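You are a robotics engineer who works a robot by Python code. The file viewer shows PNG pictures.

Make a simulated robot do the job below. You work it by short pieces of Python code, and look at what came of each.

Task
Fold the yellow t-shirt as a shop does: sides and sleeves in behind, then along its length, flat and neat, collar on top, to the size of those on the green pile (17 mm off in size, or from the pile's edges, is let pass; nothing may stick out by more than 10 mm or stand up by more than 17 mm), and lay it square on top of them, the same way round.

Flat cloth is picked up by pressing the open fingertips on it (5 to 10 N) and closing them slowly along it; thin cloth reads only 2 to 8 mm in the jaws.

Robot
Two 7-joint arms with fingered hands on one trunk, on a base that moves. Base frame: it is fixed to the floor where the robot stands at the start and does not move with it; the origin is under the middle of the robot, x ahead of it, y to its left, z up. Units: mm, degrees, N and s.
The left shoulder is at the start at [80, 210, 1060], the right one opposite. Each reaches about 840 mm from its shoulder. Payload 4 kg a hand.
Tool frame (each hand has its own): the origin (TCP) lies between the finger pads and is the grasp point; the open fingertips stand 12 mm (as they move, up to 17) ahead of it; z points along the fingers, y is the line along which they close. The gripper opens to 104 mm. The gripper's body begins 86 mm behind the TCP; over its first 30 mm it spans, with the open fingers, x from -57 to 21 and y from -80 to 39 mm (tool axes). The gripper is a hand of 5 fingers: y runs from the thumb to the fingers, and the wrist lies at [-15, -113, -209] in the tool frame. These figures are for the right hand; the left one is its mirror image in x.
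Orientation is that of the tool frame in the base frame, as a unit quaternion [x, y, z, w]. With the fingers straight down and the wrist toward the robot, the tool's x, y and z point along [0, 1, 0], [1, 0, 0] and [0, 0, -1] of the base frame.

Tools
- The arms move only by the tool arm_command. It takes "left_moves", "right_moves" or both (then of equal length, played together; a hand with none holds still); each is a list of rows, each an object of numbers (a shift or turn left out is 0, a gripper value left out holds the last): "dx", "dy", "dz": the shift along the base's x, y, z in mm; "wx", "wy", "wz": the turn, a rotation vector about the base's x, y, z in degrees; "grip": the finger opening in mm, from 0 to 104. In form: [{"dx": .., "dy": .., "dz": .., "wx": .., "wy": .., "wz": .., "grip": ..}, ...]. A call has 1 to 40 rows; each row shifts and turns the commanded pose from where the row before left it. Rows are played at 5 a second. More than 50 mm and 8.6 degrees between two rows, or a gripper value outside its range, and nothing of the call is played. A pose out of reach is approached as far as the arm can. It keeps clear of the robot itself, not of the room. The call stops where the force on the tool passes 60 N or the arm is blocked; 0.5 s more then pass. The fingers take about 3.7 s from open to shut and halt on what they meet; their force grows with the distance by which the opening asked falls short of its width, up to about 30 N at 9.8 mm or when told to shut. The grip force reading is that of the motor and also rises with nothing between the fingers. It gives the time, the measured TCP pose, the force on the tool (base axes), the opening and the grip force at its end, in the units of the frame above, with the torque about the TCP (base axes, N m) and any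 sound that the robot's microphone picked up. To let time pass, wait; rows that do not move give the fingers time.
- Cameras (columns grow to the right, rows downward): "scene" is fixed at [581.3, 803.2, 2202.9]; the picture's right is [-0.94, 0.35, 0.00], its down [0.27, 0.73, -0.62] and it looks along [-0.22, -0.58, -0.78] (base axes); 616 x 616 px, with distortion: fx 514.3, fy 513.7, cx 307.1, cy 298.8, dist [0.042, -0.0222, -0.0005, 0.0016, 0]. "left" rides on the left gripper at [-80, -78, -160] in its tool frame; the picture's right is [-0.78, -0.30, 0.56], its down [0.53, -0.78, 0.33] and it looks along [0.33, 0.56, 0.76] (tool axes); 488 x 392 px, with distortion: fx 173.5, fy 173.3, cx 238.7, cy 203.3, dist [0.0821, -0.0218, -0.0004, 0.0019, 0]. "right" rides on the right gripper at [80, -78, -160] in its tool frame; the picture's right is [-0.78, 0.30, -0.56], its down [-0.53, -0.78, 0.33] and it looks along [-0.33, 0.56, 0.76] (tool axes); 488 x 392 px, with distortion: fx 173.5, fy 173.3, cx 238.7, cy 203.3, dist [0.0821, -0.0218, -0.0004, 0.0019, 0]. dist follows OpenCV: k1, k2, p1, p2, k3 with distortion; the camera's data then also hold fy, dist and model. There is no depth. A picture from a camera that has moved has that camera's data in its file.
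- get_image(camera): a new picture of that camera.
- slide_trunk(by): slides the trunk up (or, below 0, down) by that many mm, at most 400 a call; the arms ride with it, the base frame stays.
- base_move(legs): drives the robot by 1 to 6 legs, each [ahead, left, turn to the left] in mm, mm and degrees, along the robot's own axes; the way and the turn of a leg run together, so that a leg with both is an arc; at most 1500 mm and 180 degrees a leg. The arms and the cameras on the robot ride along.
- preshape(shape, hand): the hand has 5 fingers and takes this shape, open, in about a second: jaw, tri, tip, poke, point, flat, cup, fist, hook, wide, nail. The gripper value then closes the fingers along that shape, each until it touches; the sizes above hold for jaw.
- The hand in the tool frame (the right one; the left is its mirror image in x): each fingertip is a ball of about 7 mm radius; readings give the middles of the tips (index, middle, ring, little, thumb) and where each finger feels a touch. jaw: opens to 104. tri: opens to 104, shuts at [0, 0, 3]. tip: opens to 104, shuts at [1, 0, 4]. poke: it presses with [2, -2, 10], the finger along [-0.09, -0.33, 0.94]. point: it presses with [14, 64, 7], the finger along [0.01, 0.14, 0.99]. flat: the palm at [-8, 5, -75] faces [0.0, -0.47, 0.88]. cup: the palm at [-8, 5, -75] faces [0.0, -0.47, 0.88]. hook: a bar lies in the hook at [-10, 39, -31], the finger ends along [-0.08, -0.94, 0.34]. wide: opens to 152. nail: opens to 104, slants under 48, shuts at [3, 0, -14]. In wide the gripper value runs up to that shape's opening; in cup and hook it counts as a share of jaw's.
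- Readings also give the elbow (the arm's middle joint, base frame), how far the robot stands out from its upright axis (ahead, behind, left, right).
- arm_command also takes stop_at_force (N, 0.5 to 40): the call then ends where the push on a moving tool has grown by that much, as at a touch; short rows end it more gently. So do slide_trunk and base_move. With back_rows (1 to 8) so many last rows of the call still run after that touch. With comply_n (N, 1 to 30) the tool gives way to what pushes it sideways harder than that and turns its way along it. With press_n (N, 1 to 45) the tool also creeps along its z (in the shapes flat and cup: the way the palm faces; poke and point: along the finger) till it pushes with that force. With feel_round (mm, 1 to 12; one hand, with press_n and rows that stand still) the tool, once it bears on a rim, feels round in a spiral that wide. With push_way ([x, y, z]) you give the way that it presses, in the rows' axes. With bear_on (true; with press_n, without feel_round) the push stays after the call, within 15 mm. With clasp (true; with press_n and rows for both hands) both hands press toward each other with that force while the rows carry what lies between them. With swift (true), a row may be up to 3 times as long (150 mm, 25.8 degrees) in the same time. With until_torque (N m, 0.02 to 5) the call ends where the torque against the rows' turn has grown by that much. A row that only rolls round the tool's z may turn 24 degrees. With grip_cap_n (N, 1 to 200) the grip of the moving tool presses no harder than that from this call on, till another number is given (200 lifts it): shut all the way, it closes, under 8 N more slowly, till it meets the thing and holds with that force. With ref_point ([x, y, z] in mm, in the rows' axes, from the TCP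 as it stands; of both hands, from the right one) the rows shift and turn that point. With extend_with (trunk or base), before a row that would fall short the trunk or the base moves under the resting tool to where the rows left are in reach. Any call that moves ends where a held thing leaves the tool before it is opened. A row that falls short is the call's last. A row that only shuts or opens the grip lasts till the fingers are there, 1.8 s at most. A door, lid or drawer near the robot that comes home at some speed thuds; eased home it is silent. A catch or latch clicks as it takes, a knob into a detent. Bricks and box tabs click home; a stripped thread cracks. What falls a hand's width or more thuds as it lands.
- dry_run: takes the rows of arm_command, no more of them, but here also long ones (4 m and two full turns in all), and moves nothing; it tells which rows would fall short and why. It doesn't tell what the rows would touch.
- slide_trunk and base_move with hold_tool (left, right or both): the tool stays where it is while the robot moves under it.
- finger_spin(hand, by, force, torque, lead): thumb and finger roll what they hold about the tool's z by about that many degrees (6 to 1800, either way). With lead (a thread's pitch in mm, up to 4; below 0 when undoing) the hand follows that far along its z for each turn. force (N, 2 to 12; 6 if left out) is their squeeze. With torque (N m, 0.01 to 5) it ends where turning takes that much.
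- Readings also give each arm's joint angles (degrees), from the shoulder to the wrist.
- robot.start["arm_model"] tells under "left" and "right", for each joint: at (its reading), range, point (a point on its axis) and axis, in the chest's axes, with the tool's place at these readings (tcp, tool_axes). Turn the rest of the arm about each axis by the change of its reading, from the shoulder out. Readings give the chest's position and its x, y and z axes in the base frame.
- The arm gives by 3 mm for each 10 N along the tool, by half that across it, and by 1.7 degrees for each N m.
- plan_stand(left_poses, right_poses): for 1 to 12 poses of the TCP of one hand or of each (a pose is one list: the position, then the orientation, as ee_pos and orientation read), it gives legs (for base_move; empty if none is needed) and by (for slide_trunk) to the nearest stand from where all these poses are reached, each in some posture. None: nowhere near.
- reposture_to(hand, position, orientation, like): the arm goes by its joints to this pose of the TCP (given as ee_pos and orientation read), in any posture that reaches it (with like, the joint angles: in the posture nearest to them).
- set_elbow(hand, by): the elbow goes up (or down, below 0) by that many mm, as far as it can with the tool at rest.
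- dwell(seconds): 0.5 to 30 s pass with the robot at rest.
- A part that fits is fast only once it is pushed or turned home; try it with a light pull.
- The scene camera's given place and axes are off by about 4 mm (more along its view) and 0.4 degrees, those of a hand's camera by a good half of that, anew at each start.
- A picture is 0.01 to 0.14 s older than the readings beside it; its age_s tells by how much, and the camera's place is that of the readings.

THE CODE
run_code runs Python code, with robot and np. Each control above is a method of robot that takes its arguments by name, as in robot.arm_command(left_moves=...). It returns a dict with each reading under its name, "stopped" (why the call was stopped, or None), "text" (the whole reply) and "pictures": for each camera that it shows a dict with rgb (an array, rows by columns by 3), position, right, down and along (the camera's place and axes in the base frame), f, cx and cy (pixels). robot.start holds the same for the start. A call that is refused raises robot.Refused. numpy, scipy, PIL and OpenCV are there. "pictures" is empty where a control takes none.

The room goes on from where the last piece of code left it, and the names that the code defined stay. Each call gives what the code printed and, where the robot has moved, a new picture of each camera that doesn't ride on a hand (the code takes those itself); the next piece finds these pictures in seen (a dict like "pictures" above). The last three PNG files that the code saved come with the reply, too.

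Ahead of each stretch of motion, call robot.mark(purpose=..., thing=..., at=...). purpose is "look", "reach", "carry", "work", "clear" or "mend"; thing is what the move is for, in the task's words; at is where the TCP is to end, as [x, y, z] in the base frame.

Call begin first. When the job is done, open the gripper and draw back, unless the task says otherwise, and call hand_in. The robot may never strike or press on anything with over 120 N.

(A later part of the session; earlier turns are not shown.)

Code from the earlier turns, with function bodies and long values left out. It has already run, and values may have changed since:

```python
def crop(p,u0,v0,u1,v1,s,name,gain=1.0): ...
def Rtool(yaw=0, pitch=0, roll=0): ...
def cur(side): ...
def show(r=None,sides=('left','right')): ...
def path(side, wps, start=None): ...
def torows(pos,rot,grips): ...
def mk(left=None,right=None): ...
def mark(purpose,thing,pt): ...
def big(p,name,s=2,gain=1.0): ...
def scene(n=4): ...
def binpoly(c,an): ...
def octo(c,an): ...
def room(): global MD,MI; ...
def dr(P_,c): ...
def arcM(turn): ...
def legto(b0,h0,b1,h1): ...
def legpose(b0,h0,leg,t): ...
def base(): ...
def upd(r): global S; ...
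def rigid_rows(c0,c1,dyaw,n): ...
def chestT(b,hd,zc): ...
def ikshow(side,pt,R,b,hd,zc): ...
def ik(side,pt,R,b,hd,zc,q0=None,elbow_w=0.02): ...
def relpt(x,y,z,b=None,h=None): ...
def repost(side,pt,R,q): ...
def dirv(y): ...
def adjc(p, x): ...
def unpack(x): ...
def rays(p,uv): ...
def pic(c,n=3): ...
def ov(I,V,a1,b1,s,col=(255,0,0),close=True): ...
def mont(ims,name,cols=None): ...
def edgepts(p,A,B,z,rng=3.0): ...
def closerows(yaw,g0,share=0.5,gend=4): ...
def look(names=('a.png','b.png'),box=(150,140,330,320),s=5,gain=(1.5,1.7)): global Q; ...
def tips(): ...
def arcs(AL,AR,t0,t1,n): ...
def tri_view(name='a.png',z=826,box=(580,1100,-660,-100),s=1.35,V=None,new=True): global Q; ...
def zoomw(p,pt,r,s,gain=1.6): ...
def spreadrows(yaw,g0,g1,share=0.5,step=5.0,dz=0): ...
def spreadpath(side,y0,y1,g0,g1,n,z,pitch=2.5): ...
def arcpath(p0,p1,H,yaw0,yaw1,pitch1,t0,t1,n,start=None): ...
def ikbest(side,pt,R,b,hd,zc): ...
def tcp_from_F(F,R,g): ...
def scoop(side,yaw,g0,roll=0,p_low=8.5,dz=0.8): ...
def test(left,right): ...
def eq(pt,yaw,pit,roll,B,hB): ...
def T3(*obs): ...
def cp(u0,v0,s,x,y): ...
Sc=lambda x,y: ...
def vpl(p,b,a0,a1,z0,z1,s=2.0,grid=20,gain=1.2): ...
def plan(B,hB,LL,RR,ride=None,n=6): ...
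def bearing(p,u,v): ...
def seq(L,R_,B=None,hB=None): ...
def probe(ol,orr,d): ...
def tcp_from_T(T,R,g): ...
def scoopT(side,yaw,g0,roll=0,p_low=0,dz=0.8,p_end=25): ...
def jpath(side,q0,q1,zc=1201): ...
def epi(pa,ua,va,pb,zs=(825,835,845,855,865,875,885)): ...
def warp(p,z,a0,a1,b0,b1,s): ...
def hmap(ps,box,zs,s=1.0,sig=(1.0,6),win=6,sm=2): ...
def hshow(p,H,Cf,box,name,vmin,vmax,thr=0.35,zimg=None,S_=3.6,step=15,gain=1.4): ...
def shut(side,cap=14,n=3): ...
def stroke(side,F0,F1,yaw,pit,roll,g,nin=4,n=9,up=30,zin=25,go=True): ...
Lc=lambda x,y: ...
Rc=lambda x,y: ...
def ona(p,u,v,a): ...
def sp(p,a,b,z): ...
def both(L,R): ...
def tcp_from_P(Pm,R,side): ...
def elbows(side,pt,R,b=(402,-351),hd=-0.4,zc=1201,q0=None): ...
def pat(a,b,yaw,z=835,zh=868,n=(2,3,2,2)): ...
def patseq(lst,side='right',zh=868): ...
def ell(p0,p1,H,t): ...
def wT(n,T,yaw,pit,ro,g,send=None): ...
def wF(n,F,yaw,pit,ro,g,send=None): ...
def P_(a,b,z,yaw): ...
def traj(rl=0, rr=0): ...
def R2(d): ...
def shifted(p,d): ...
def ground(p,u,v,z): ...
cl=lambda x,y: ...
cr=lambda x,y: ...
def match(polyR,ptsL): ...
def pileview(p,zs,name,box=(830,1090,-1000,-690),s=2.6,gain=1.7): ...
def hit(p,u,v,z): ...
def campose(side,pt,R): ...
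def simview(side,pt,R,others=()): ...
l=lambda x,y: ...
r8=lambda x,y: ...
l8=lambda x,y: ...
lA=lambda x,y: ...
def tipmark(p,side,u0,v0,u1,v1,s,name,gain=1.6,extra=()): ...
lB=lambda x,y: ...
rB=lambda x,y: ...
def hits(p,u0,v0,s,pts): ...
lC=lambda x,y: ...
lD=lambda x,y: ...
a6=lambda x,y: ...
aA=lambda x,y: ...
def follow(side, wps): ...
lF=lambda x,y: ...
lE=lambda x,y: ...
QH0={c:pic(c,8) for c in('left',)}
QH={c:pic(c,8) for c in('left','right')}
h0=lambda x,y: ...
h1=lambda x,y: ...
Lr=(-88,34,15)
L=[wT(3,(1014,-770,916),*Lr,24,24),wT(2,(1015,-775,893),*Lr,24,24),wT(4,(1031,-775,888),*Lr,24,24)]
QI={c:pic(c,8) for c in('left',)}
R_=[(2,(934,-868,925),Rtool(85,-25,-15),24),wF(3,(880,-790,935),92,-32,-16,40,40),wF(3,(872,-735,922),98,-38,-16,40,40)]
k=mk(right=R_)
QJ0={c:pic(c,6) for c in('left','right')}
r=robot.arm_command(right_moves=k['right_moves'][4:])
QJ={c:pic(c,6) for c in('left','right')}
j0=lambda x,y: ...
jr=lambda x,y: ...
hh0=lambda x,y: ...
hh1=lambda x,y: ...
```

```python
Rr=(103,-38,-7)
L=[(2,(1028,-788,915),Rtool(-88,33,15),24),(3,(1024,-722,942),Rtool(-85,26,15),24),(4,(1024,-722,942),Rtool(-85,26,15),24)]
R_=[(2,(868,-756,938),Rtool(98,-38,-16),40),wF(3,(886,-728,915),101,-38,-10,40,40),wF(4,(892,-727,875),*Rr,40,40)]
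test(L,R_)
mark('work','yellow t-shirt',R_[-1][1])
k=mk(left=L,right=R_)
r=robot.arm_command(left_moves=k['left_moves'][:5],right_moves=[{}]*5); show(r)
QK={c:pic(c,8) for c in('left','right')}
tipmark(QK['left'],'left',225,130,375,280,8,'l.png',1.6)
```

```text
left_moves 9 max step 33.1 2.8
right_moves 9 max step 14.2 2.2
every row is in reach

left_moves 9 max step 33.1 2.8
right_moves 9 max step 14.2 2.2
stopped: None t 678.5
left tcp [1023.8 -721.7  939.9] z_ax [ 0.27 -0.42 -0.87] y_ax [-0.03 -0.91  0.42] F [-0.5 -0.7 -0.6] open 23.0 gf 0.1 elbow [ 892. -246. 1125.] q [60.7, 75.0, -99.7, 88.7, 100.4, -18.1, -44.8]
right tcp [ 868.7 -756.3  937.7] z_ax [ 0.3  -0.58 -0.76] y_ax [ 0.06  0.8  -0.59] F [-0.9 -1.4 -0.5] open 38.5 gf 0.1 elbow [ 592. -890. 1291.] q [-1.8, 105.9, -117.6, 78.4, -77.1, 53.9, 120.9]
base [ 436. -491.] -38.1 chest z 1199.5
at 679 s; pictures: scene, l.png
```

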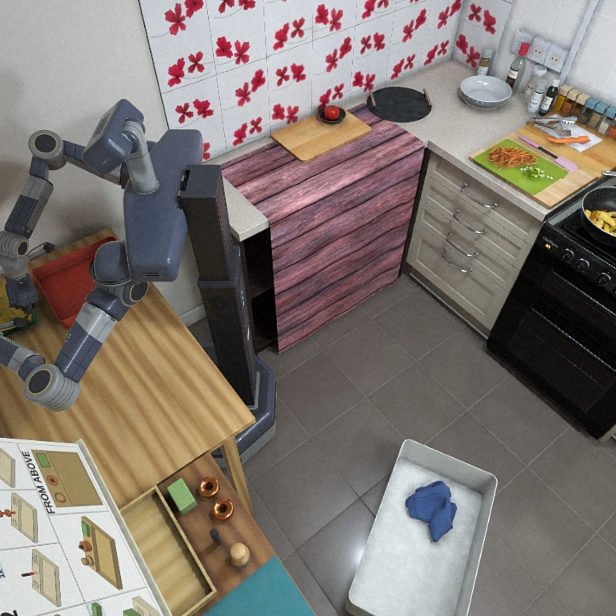

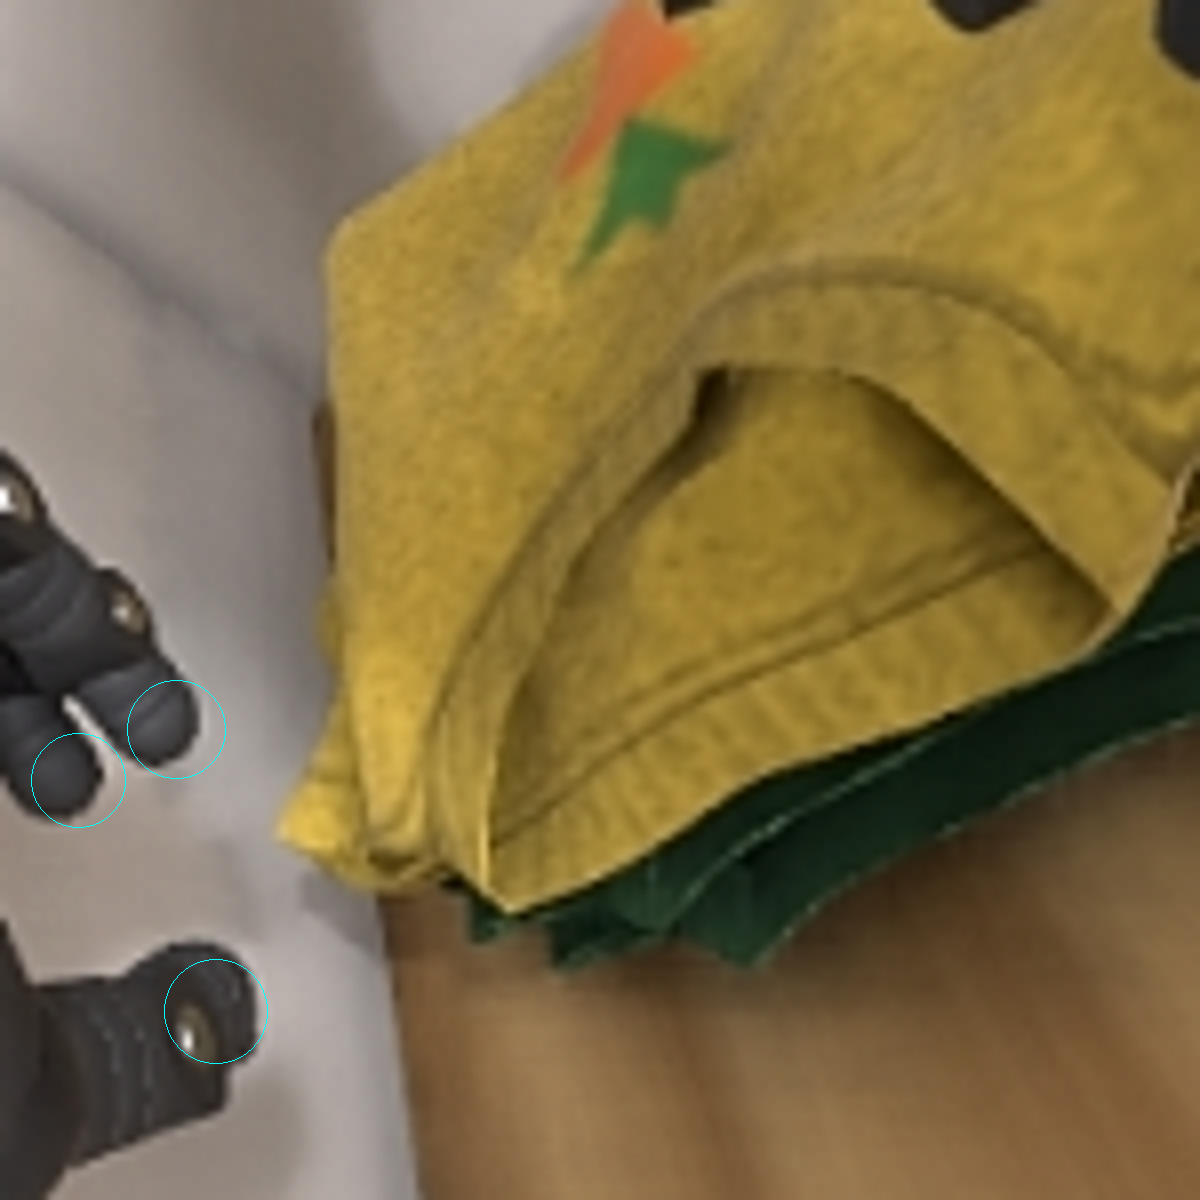

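```python
hits(QK['left'],225,130,8,dict(ear875=(278,830,875),ear885=(278,830,885),ear892=(278,830,892),sh=(372,862,882),tip=(510,912,880),hem=(385,893,868),gtip=(665,928,853)))
R_=[wF(3,(886,-728,912),101,-38,-10,40,40),wF(4,(892,-727,874.5),*Rr,40,40),wF(3,(890,-743,874.5),*Rr,40,40)]
r=robot.arm_command(**mk(right=R_)); show(r,('right',))
QL={c:pic(c,6) for c in('left','right')}
crop(QL['left'],225,90,475,280,5,'l.png',1.6)
tipmark(QL['right'],'right',70,170,320,392,5,'r.png',1.7)
```

```text
ear875 [1068. -797.  875.]
  ear885 [1058. -784.  885.]
  ear892 [1050. -775.  892.]
  sh [1037. -764.  882.]
  tip [1013. -739.  880.]
  hem [1048. -771.  868.]
  gtip [1005. -744.  853.]
right_moves 10 max step 12.9 2.2
stopped: None t 680.9
right tcp [ 891.8 -761.5  893.9] z_ax [ 0.24 -0.58 -0.78] y_ax [-0.11  0.79 -0.61] F [ 0.2 -0.6 -0.5] open 38.5 gf 0.1 elbow [ 624. -865. 1242.] q [-9.3, 96.3, -118.0, 60.3, -72.6, 62.7, 104.1]
base [ 436. -491.] -38.1 chest z 1199.5
at 681 s; pictures: scene, l.png, r.png
```

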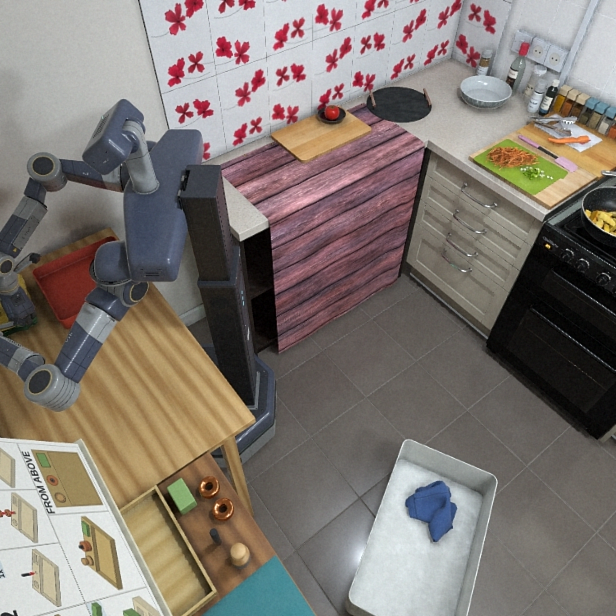

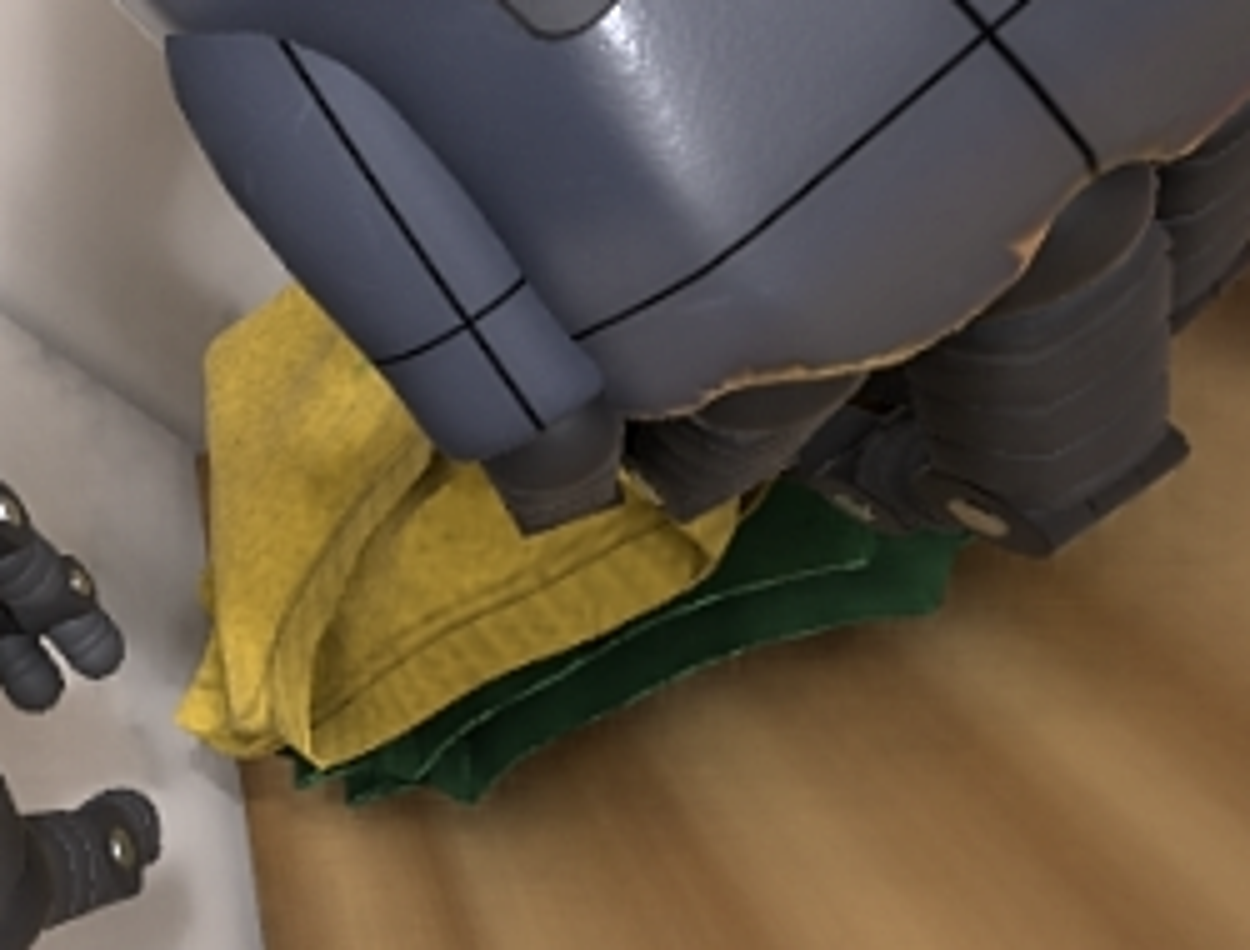

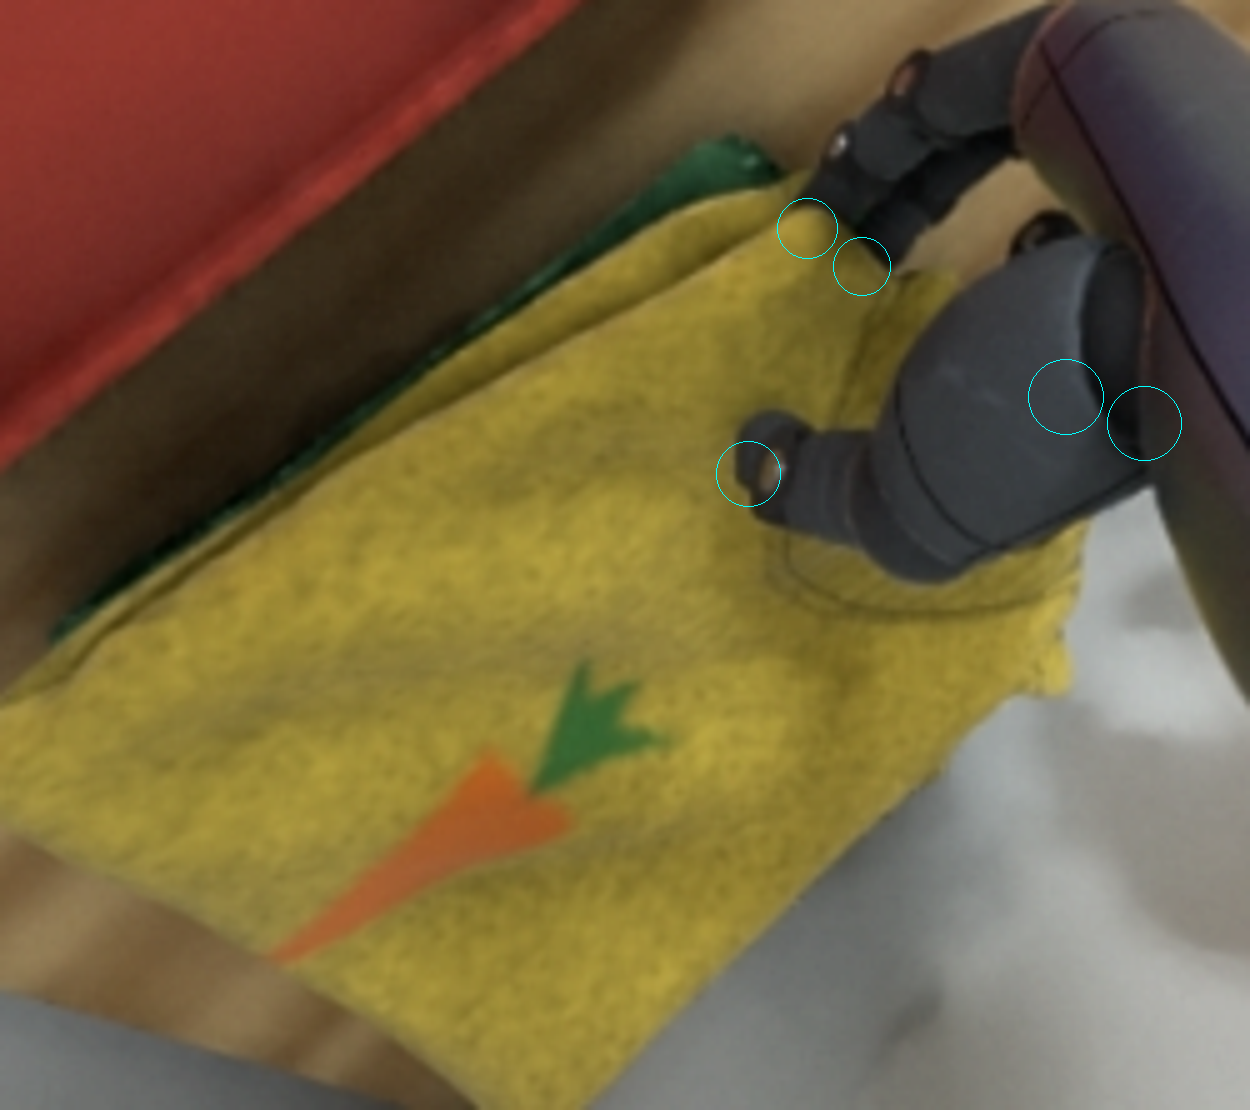

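```python
R_=[wF(3,(888,-757,875.5),*Rr,40,40),wF(3,(887,-757,892),*Rr,40,40)]
r=robot.arm_command(**mk(right=R_)); show(r,('right',))
QL={c:pic(c,6) for c in('left','right')}
crop(QL['left'],225,90,475,280,5,'l.png',1.6)
tipmark(QL['right'],'right',70,150,320,392,5,'r.png',1.7)
```

```text
right_moves 6 max step 7.8 0.1
stopped: None t 682.5
right tcp [ 888.6 -775.9  911.4] z_ax [ 0.24 -0.58 -0.78] y_ax [-0.11  0.79 -0.61] F [-0.6 -0.9 -1.2] open 38.5 gf 0.0 elbow [ 615. -875. 1253.] q [-6.8, 98.4, -117.0, 61.9, -71.7, 64.1, 102.8]
base [ 436. -491.] -38.1 chest z 1199.5
at 683 s; pictures: scene, l.png, r.png
```

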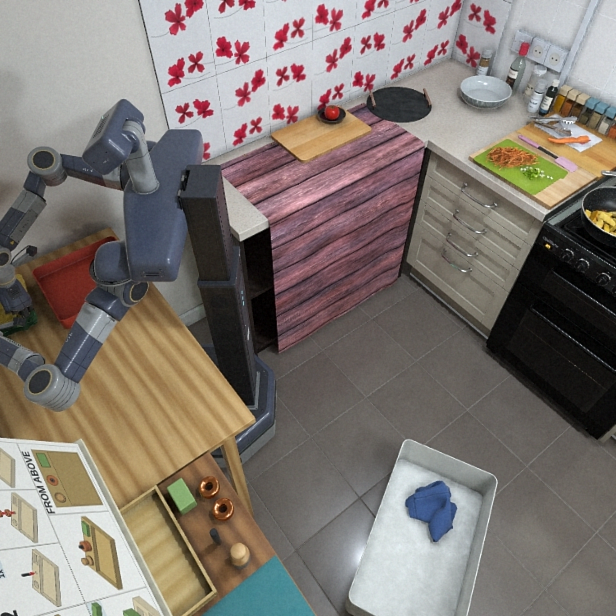

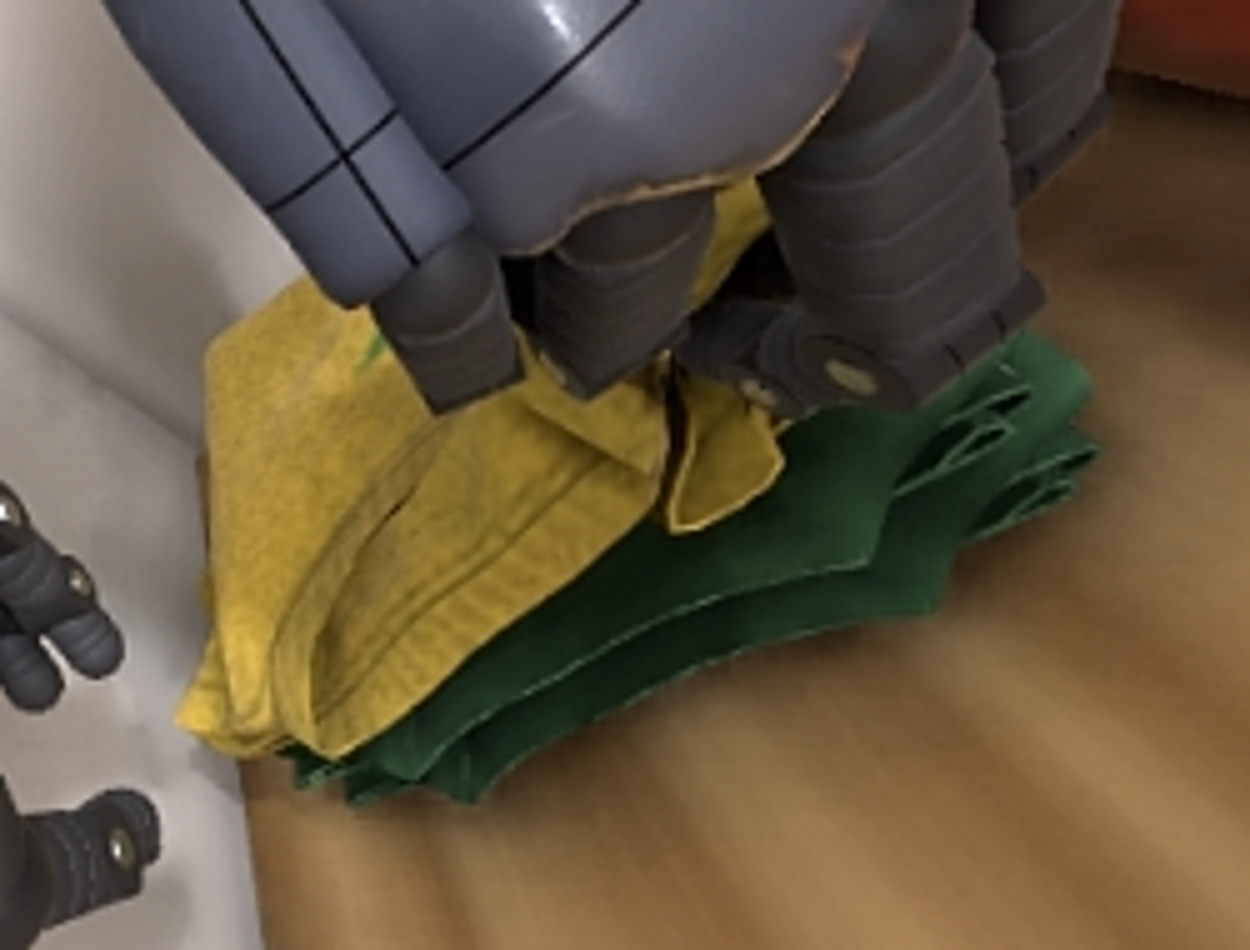

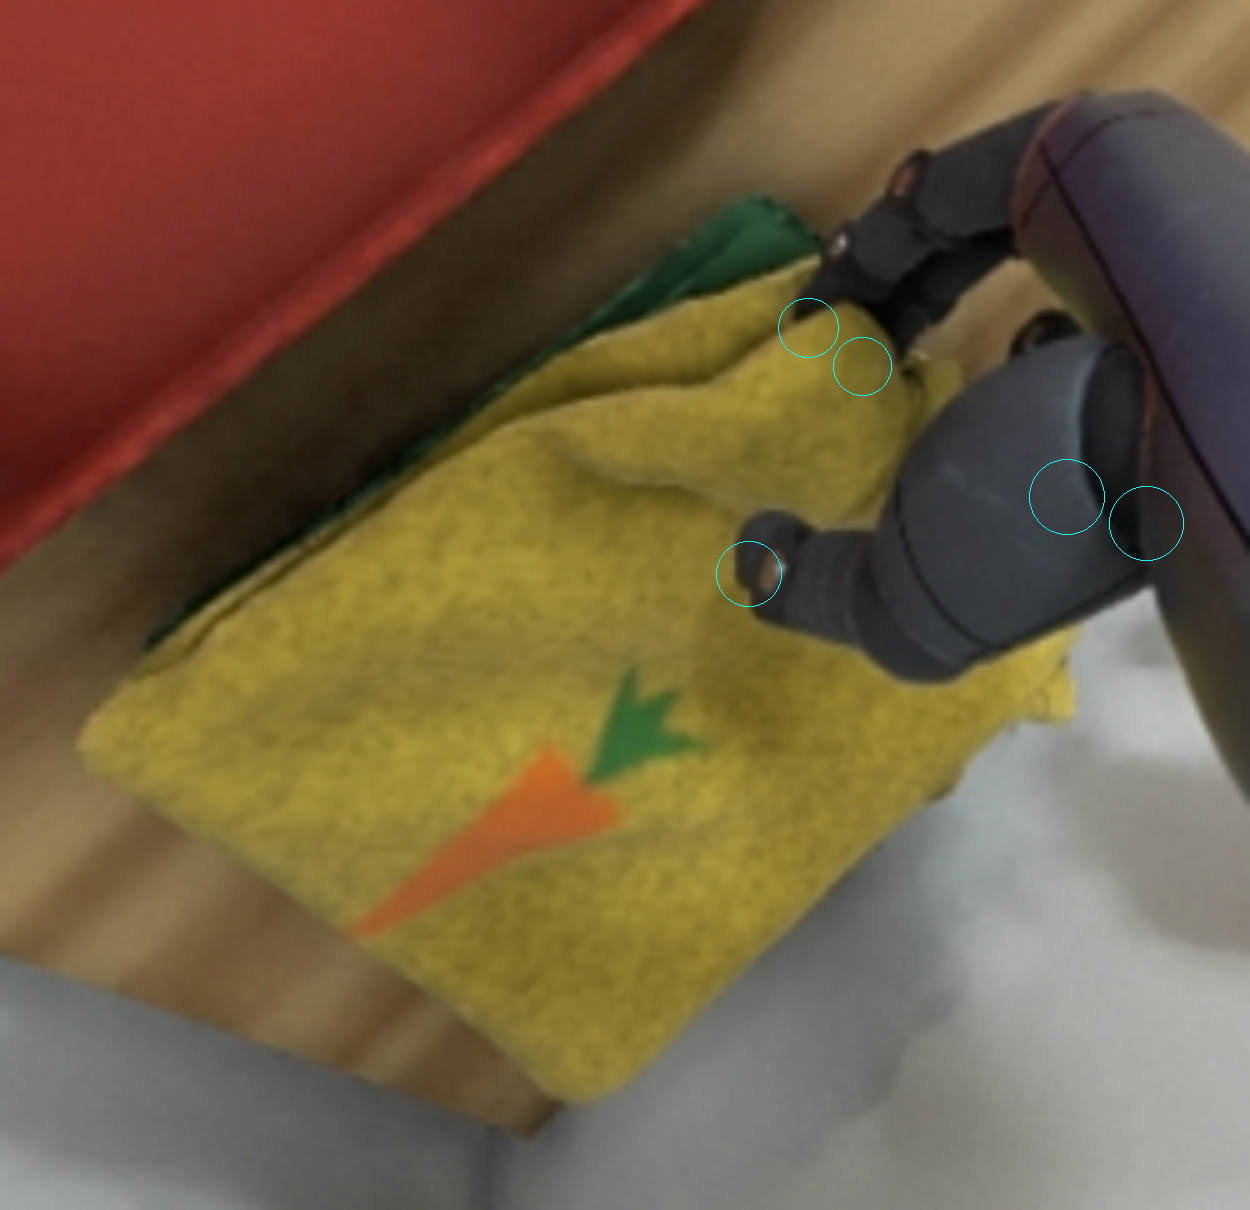

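```python
R_=[wF(2,(890,-758,893),*Rr,29,29),wF(2,(890,-758,893),*Rr,18,18),wF(2,(890,-758,893),*Rr,8,8),wF(1,(890,-758,893),*Rr,3,0)]
k=mk(right=R_); k['right_moves']+=[{}]*3
r=robot.arm_command(**k,grip_cap_n=14); show(r,('right',)); tips()
QL={c:pic(c,6) for c in('right',)}
tipmark(QL['right'],'right',70,150,320,392,5,'r.png',1.7)
```

```text
right_moves 7 max step 2.8 0.1
stopped: None t 685.0
right tcp [ 890.8 -763.   900.9] z_ax [ 0.23 -0.58 -0.78] y_ax [-0.1   0.78 -0.61] F [-0.4 -1.5 -0.7] open 9.4 gf 13.7 elbow [ 623. -865. 1246.] q [-9.2, 97.1, -117.7, 60.4, -72.2, 63.8, 104.4]
base [ 436. -491.] -38.1 chest z 1199.5
left [[-8.8, 18.7, 3.7], [8.9, 20.3, 3.8], [24.4, -6.8, -54.9], [37.4, -7.7, -62.2], [-0.2, -19.6, 2.8]] None
right [[8.8, 10.6, 2.8], [-9.2, 8.8, 2.1], [-25.3, -6.9, -65.1], [-36.9, -6.0, -69.8], [2.3, -4.8, 0.8]] None
at 685 s; pictures: scene, r.png
```

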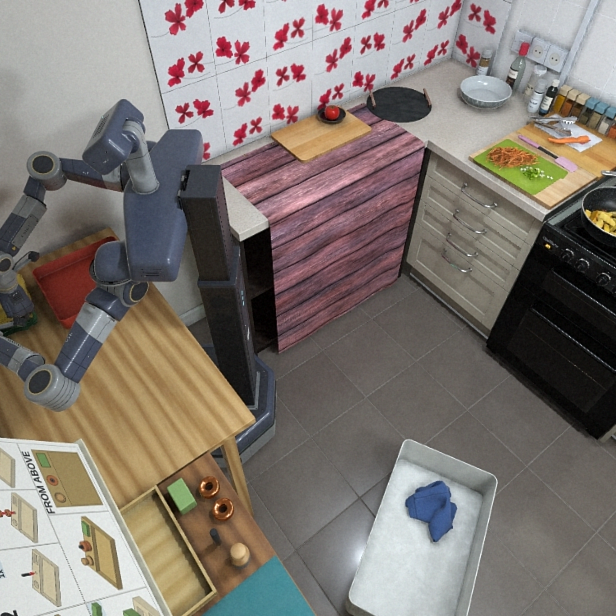

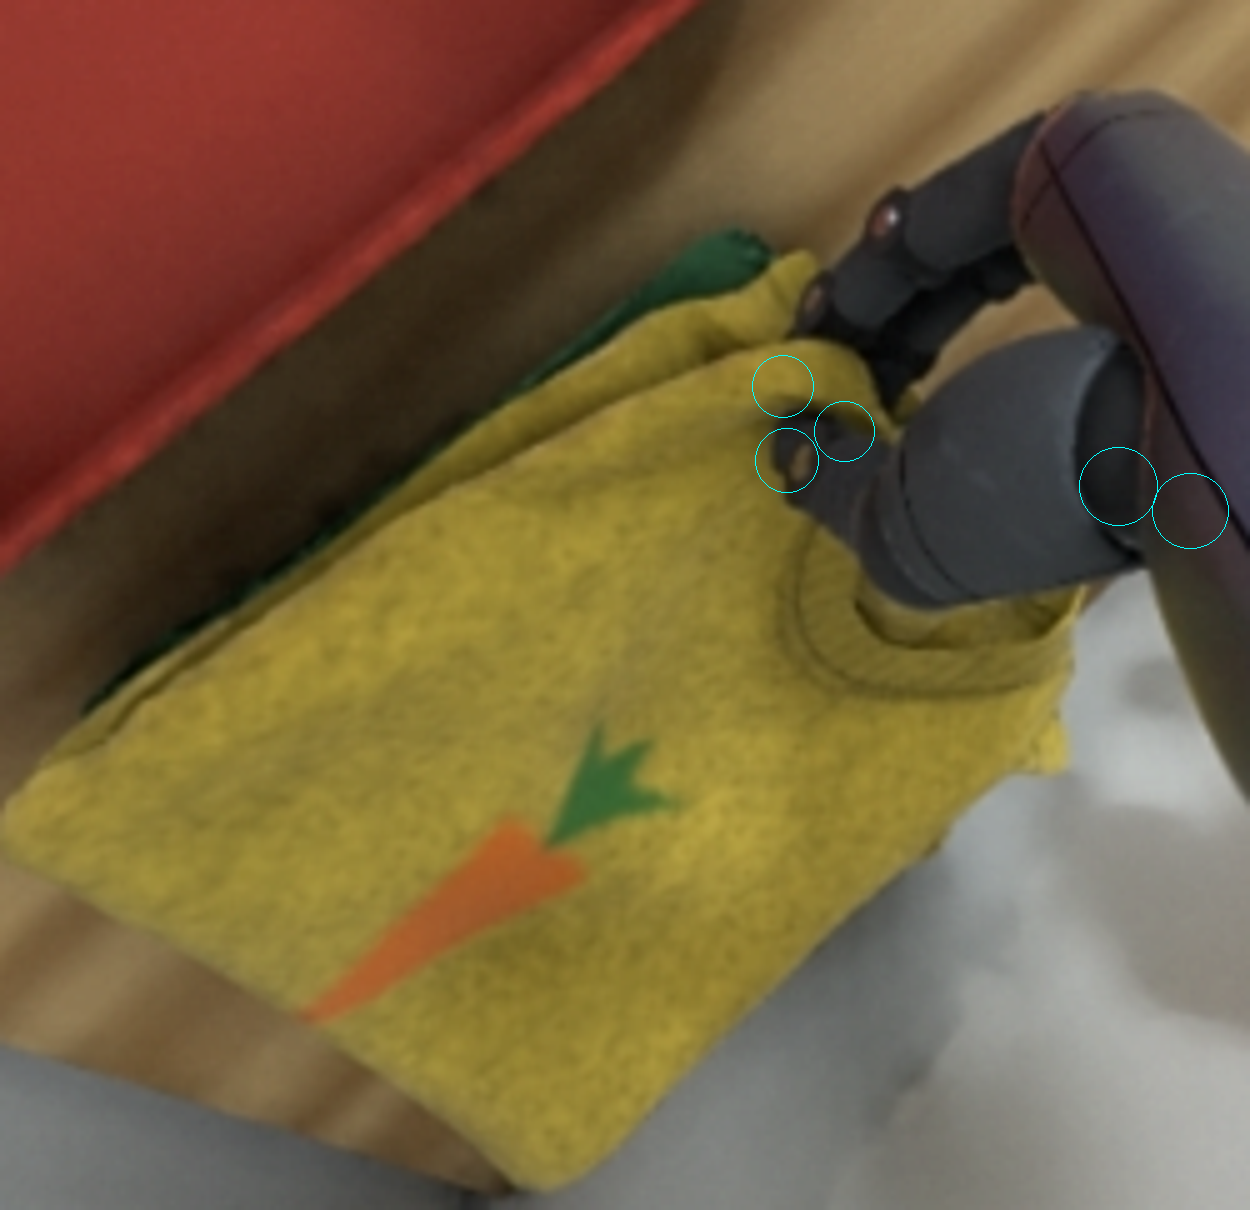

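```python
hits(QL['right'],70,150,5,dict(hem=(810,252,872),bulge=(670,305,872),sh=(850,348,897),ear=(1067,772,885)))
R_=[(4,(881,-757,894),Rtool(97,-38,-7))]
r=robot.arm_command(**mk(right=R_)); show(r,('right',))
QL={c:pic(c,6) for c in('right','left')}
tipmark(QL['right'],'right',70,150,320,392,5,'r.png',1.7)
crop(QL['left'],225,90,475,280,5,'l.png',1.6)
```

```text
hem [ 871. -733.  872.]
  bulge [ 857. -765.  872.]
  sh [ 883. -741.  897.]
  ear [1050. -781.  885.]
right_moves 4 max step 4.0 1.5
stopped: None t 686.2
right tcp [ 881.2 -756.7  894.2] z_ax [ 0.17 -0.6  -0.78] y_ax [-0.03  0.79 -0.61] F [ 1.1 -0.7 -0.1] open 9.4 gf 14.0 elbow [ 623. -864. 1247.] q [-9.4, 97.2, -118.8, 62.3, -72.7, 62.5, 111.9]
base [ 436. -491.] -38.1 chest z 1199.5
at 686 s; pictures: scene, r.png, l.png
```

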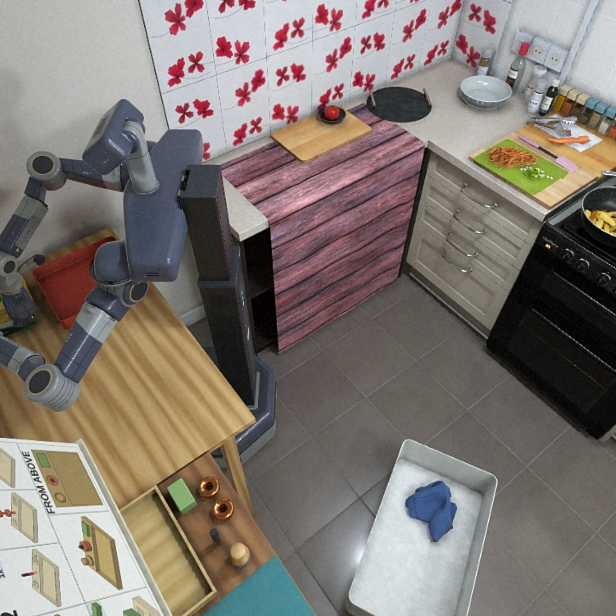

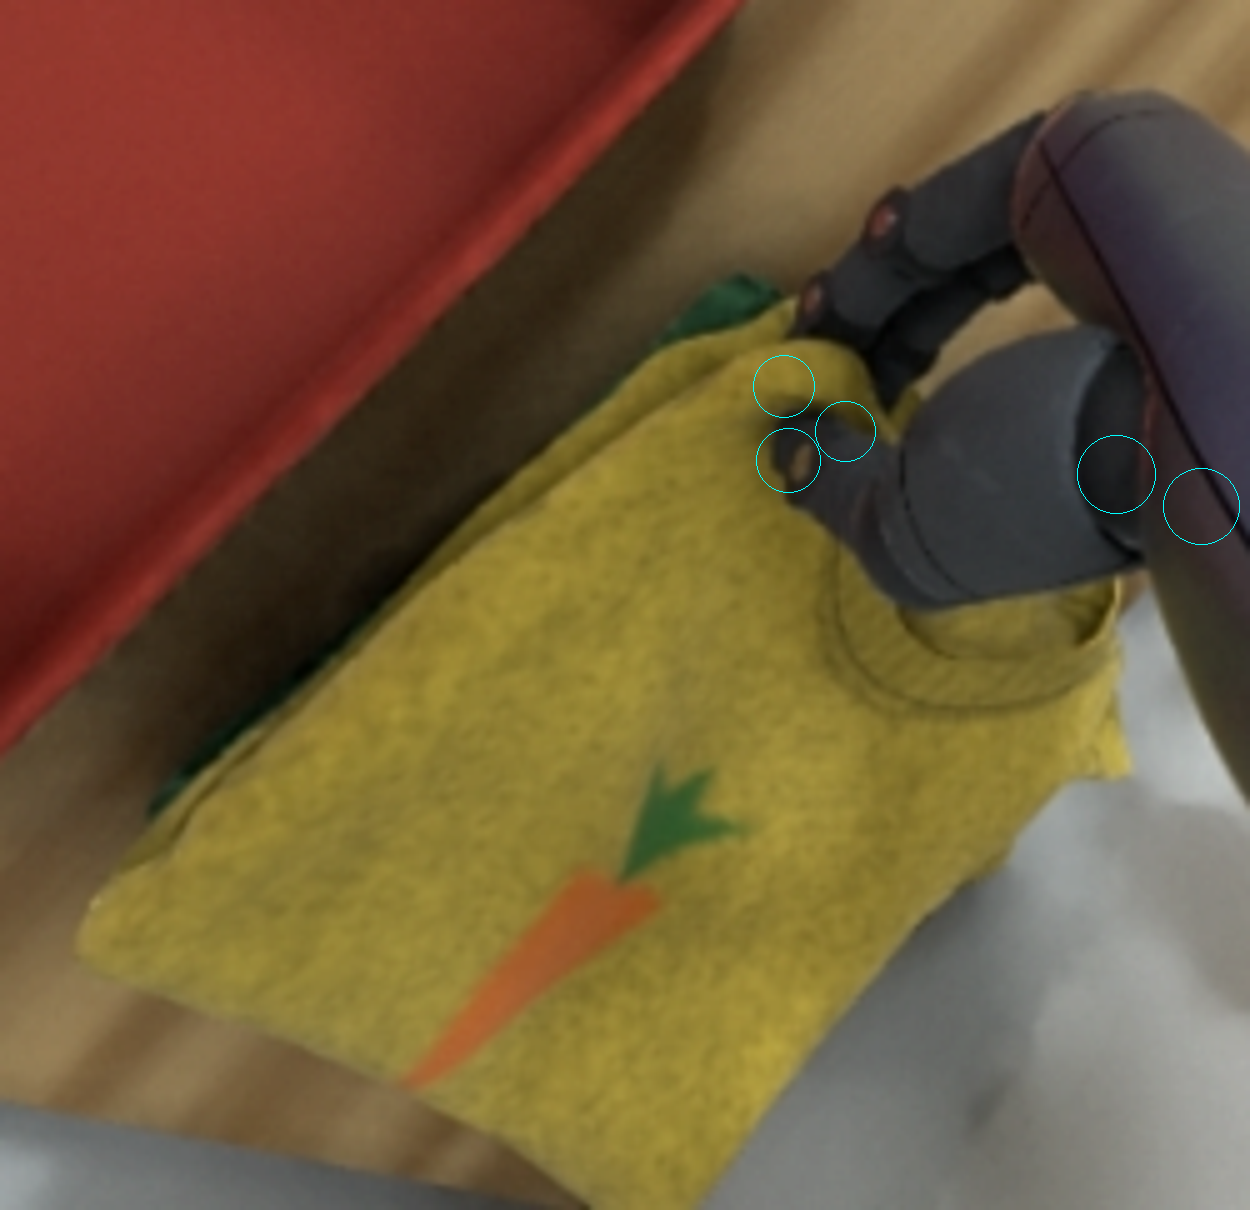

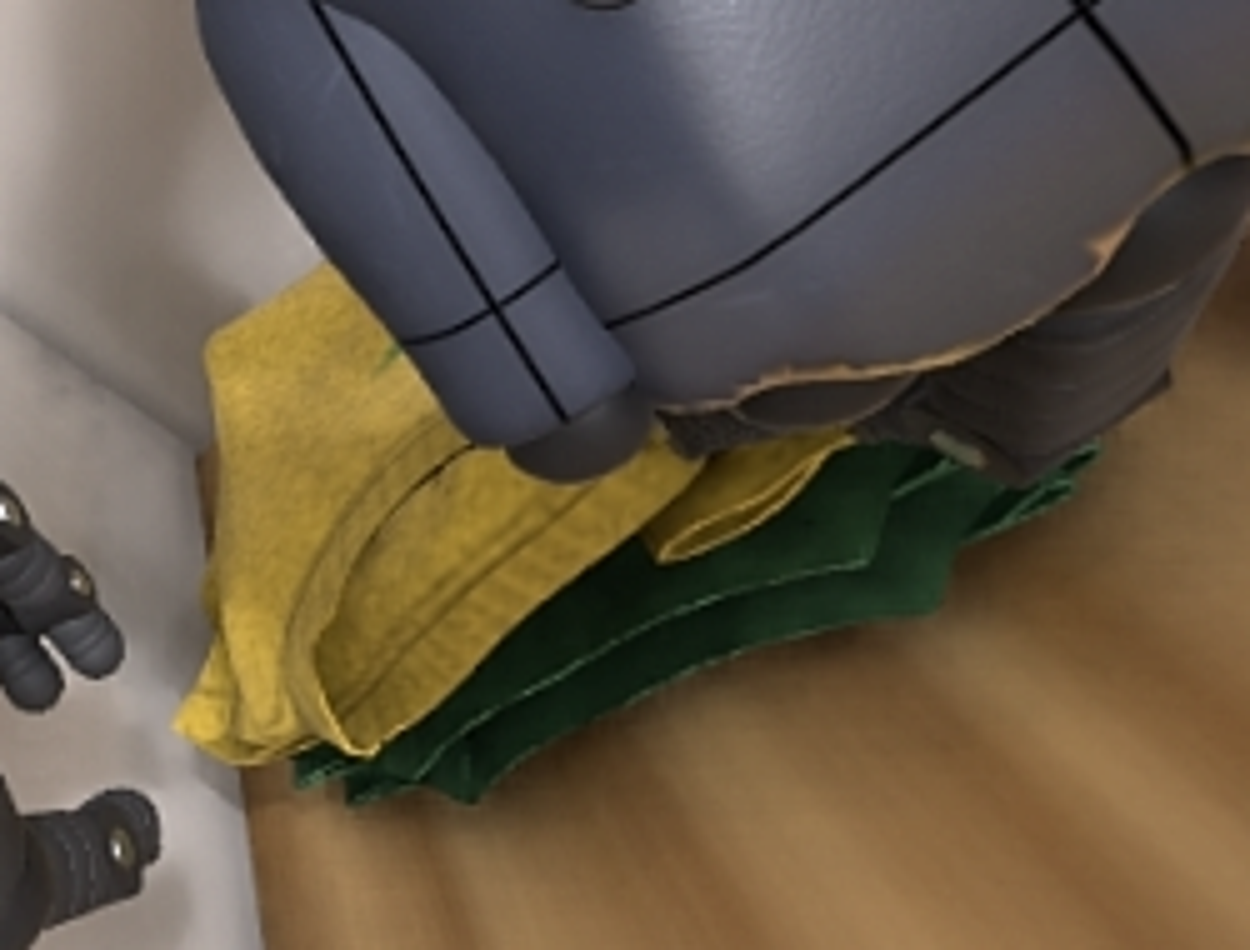

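```python
print('ear',T3((QL['left'],*cp(225,90,5,173,728)),(QL['right'],*cp(70,150,5,1130,772))))
Rr=(97,-38,-7)
R_=[wF(4,(885,-753,887),97,-36,-7,24,24),wF(3,(885,-727,888),97,-27,-7,24,24),wF(3,(885,-700,890),96,-18,-7,24,24),wF(2,(886,-712,925),93,-20,-9,24,24),wF(4,(902,-822,925),86,-24,-14,24,24),wF(3,(905,-830,888),84,-24,-15,24,24)]
test(None,R_); follow('right',R_)
mark('clear','yellow t-shirt',R_[-1][1])
k=mk(right=R_)
r=robot.arm_command(right_moves=k['right_moves'][:16]); show(r,('right',))
QM={c:pic(c,6) for c in('right','left')}
crop(QM['right'],70,100,320,392,5,'r.png',1.7)
crop(QM['left'],225,90,475,280,5,'l.png',1.6)
```

```text
ear (array([1056., -778.,  884.]), [2.6, 2.6])
right_moves 19 max step 35.7 3.0
every row is in reach
right fingertips at the last pose, as now bent (base frame): [[1105.0, -527.0, 890.0], [1122.0, -524.0, 896.0], [1117.0, -511.0, 965.0], [1126.0, -507.0, 973.0], [1112.0, -539.0, 899.0]]
right q [   6.   92. -111.   55.  -66.   57.   99.] elbow/wrist end (array([ 571., -923., 1218.]), array([ 852., -859., 1132.])) min b elbow -923.0 min z 1209.0
right_moves 19 max step 35.7 3.0
stopped: None t 693.8
right tcp [ 897.7 -836.3  935.9] z_ax [ 0.19 -0.42 -0.89] y_ax [ 0.17  0.9  -0.39] F [-1.  -0.5  0.1] open 23.0 gf 0.0 elbow [ 569. -928. 1242.] q [6.7, 97.0, -109.0, 59.7, -64.1, 60.7, 100.9]
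base [ 436. -491.] -38.1 chest z 1199.5
at 694 s; pictures: scene, r.png, l.png
```

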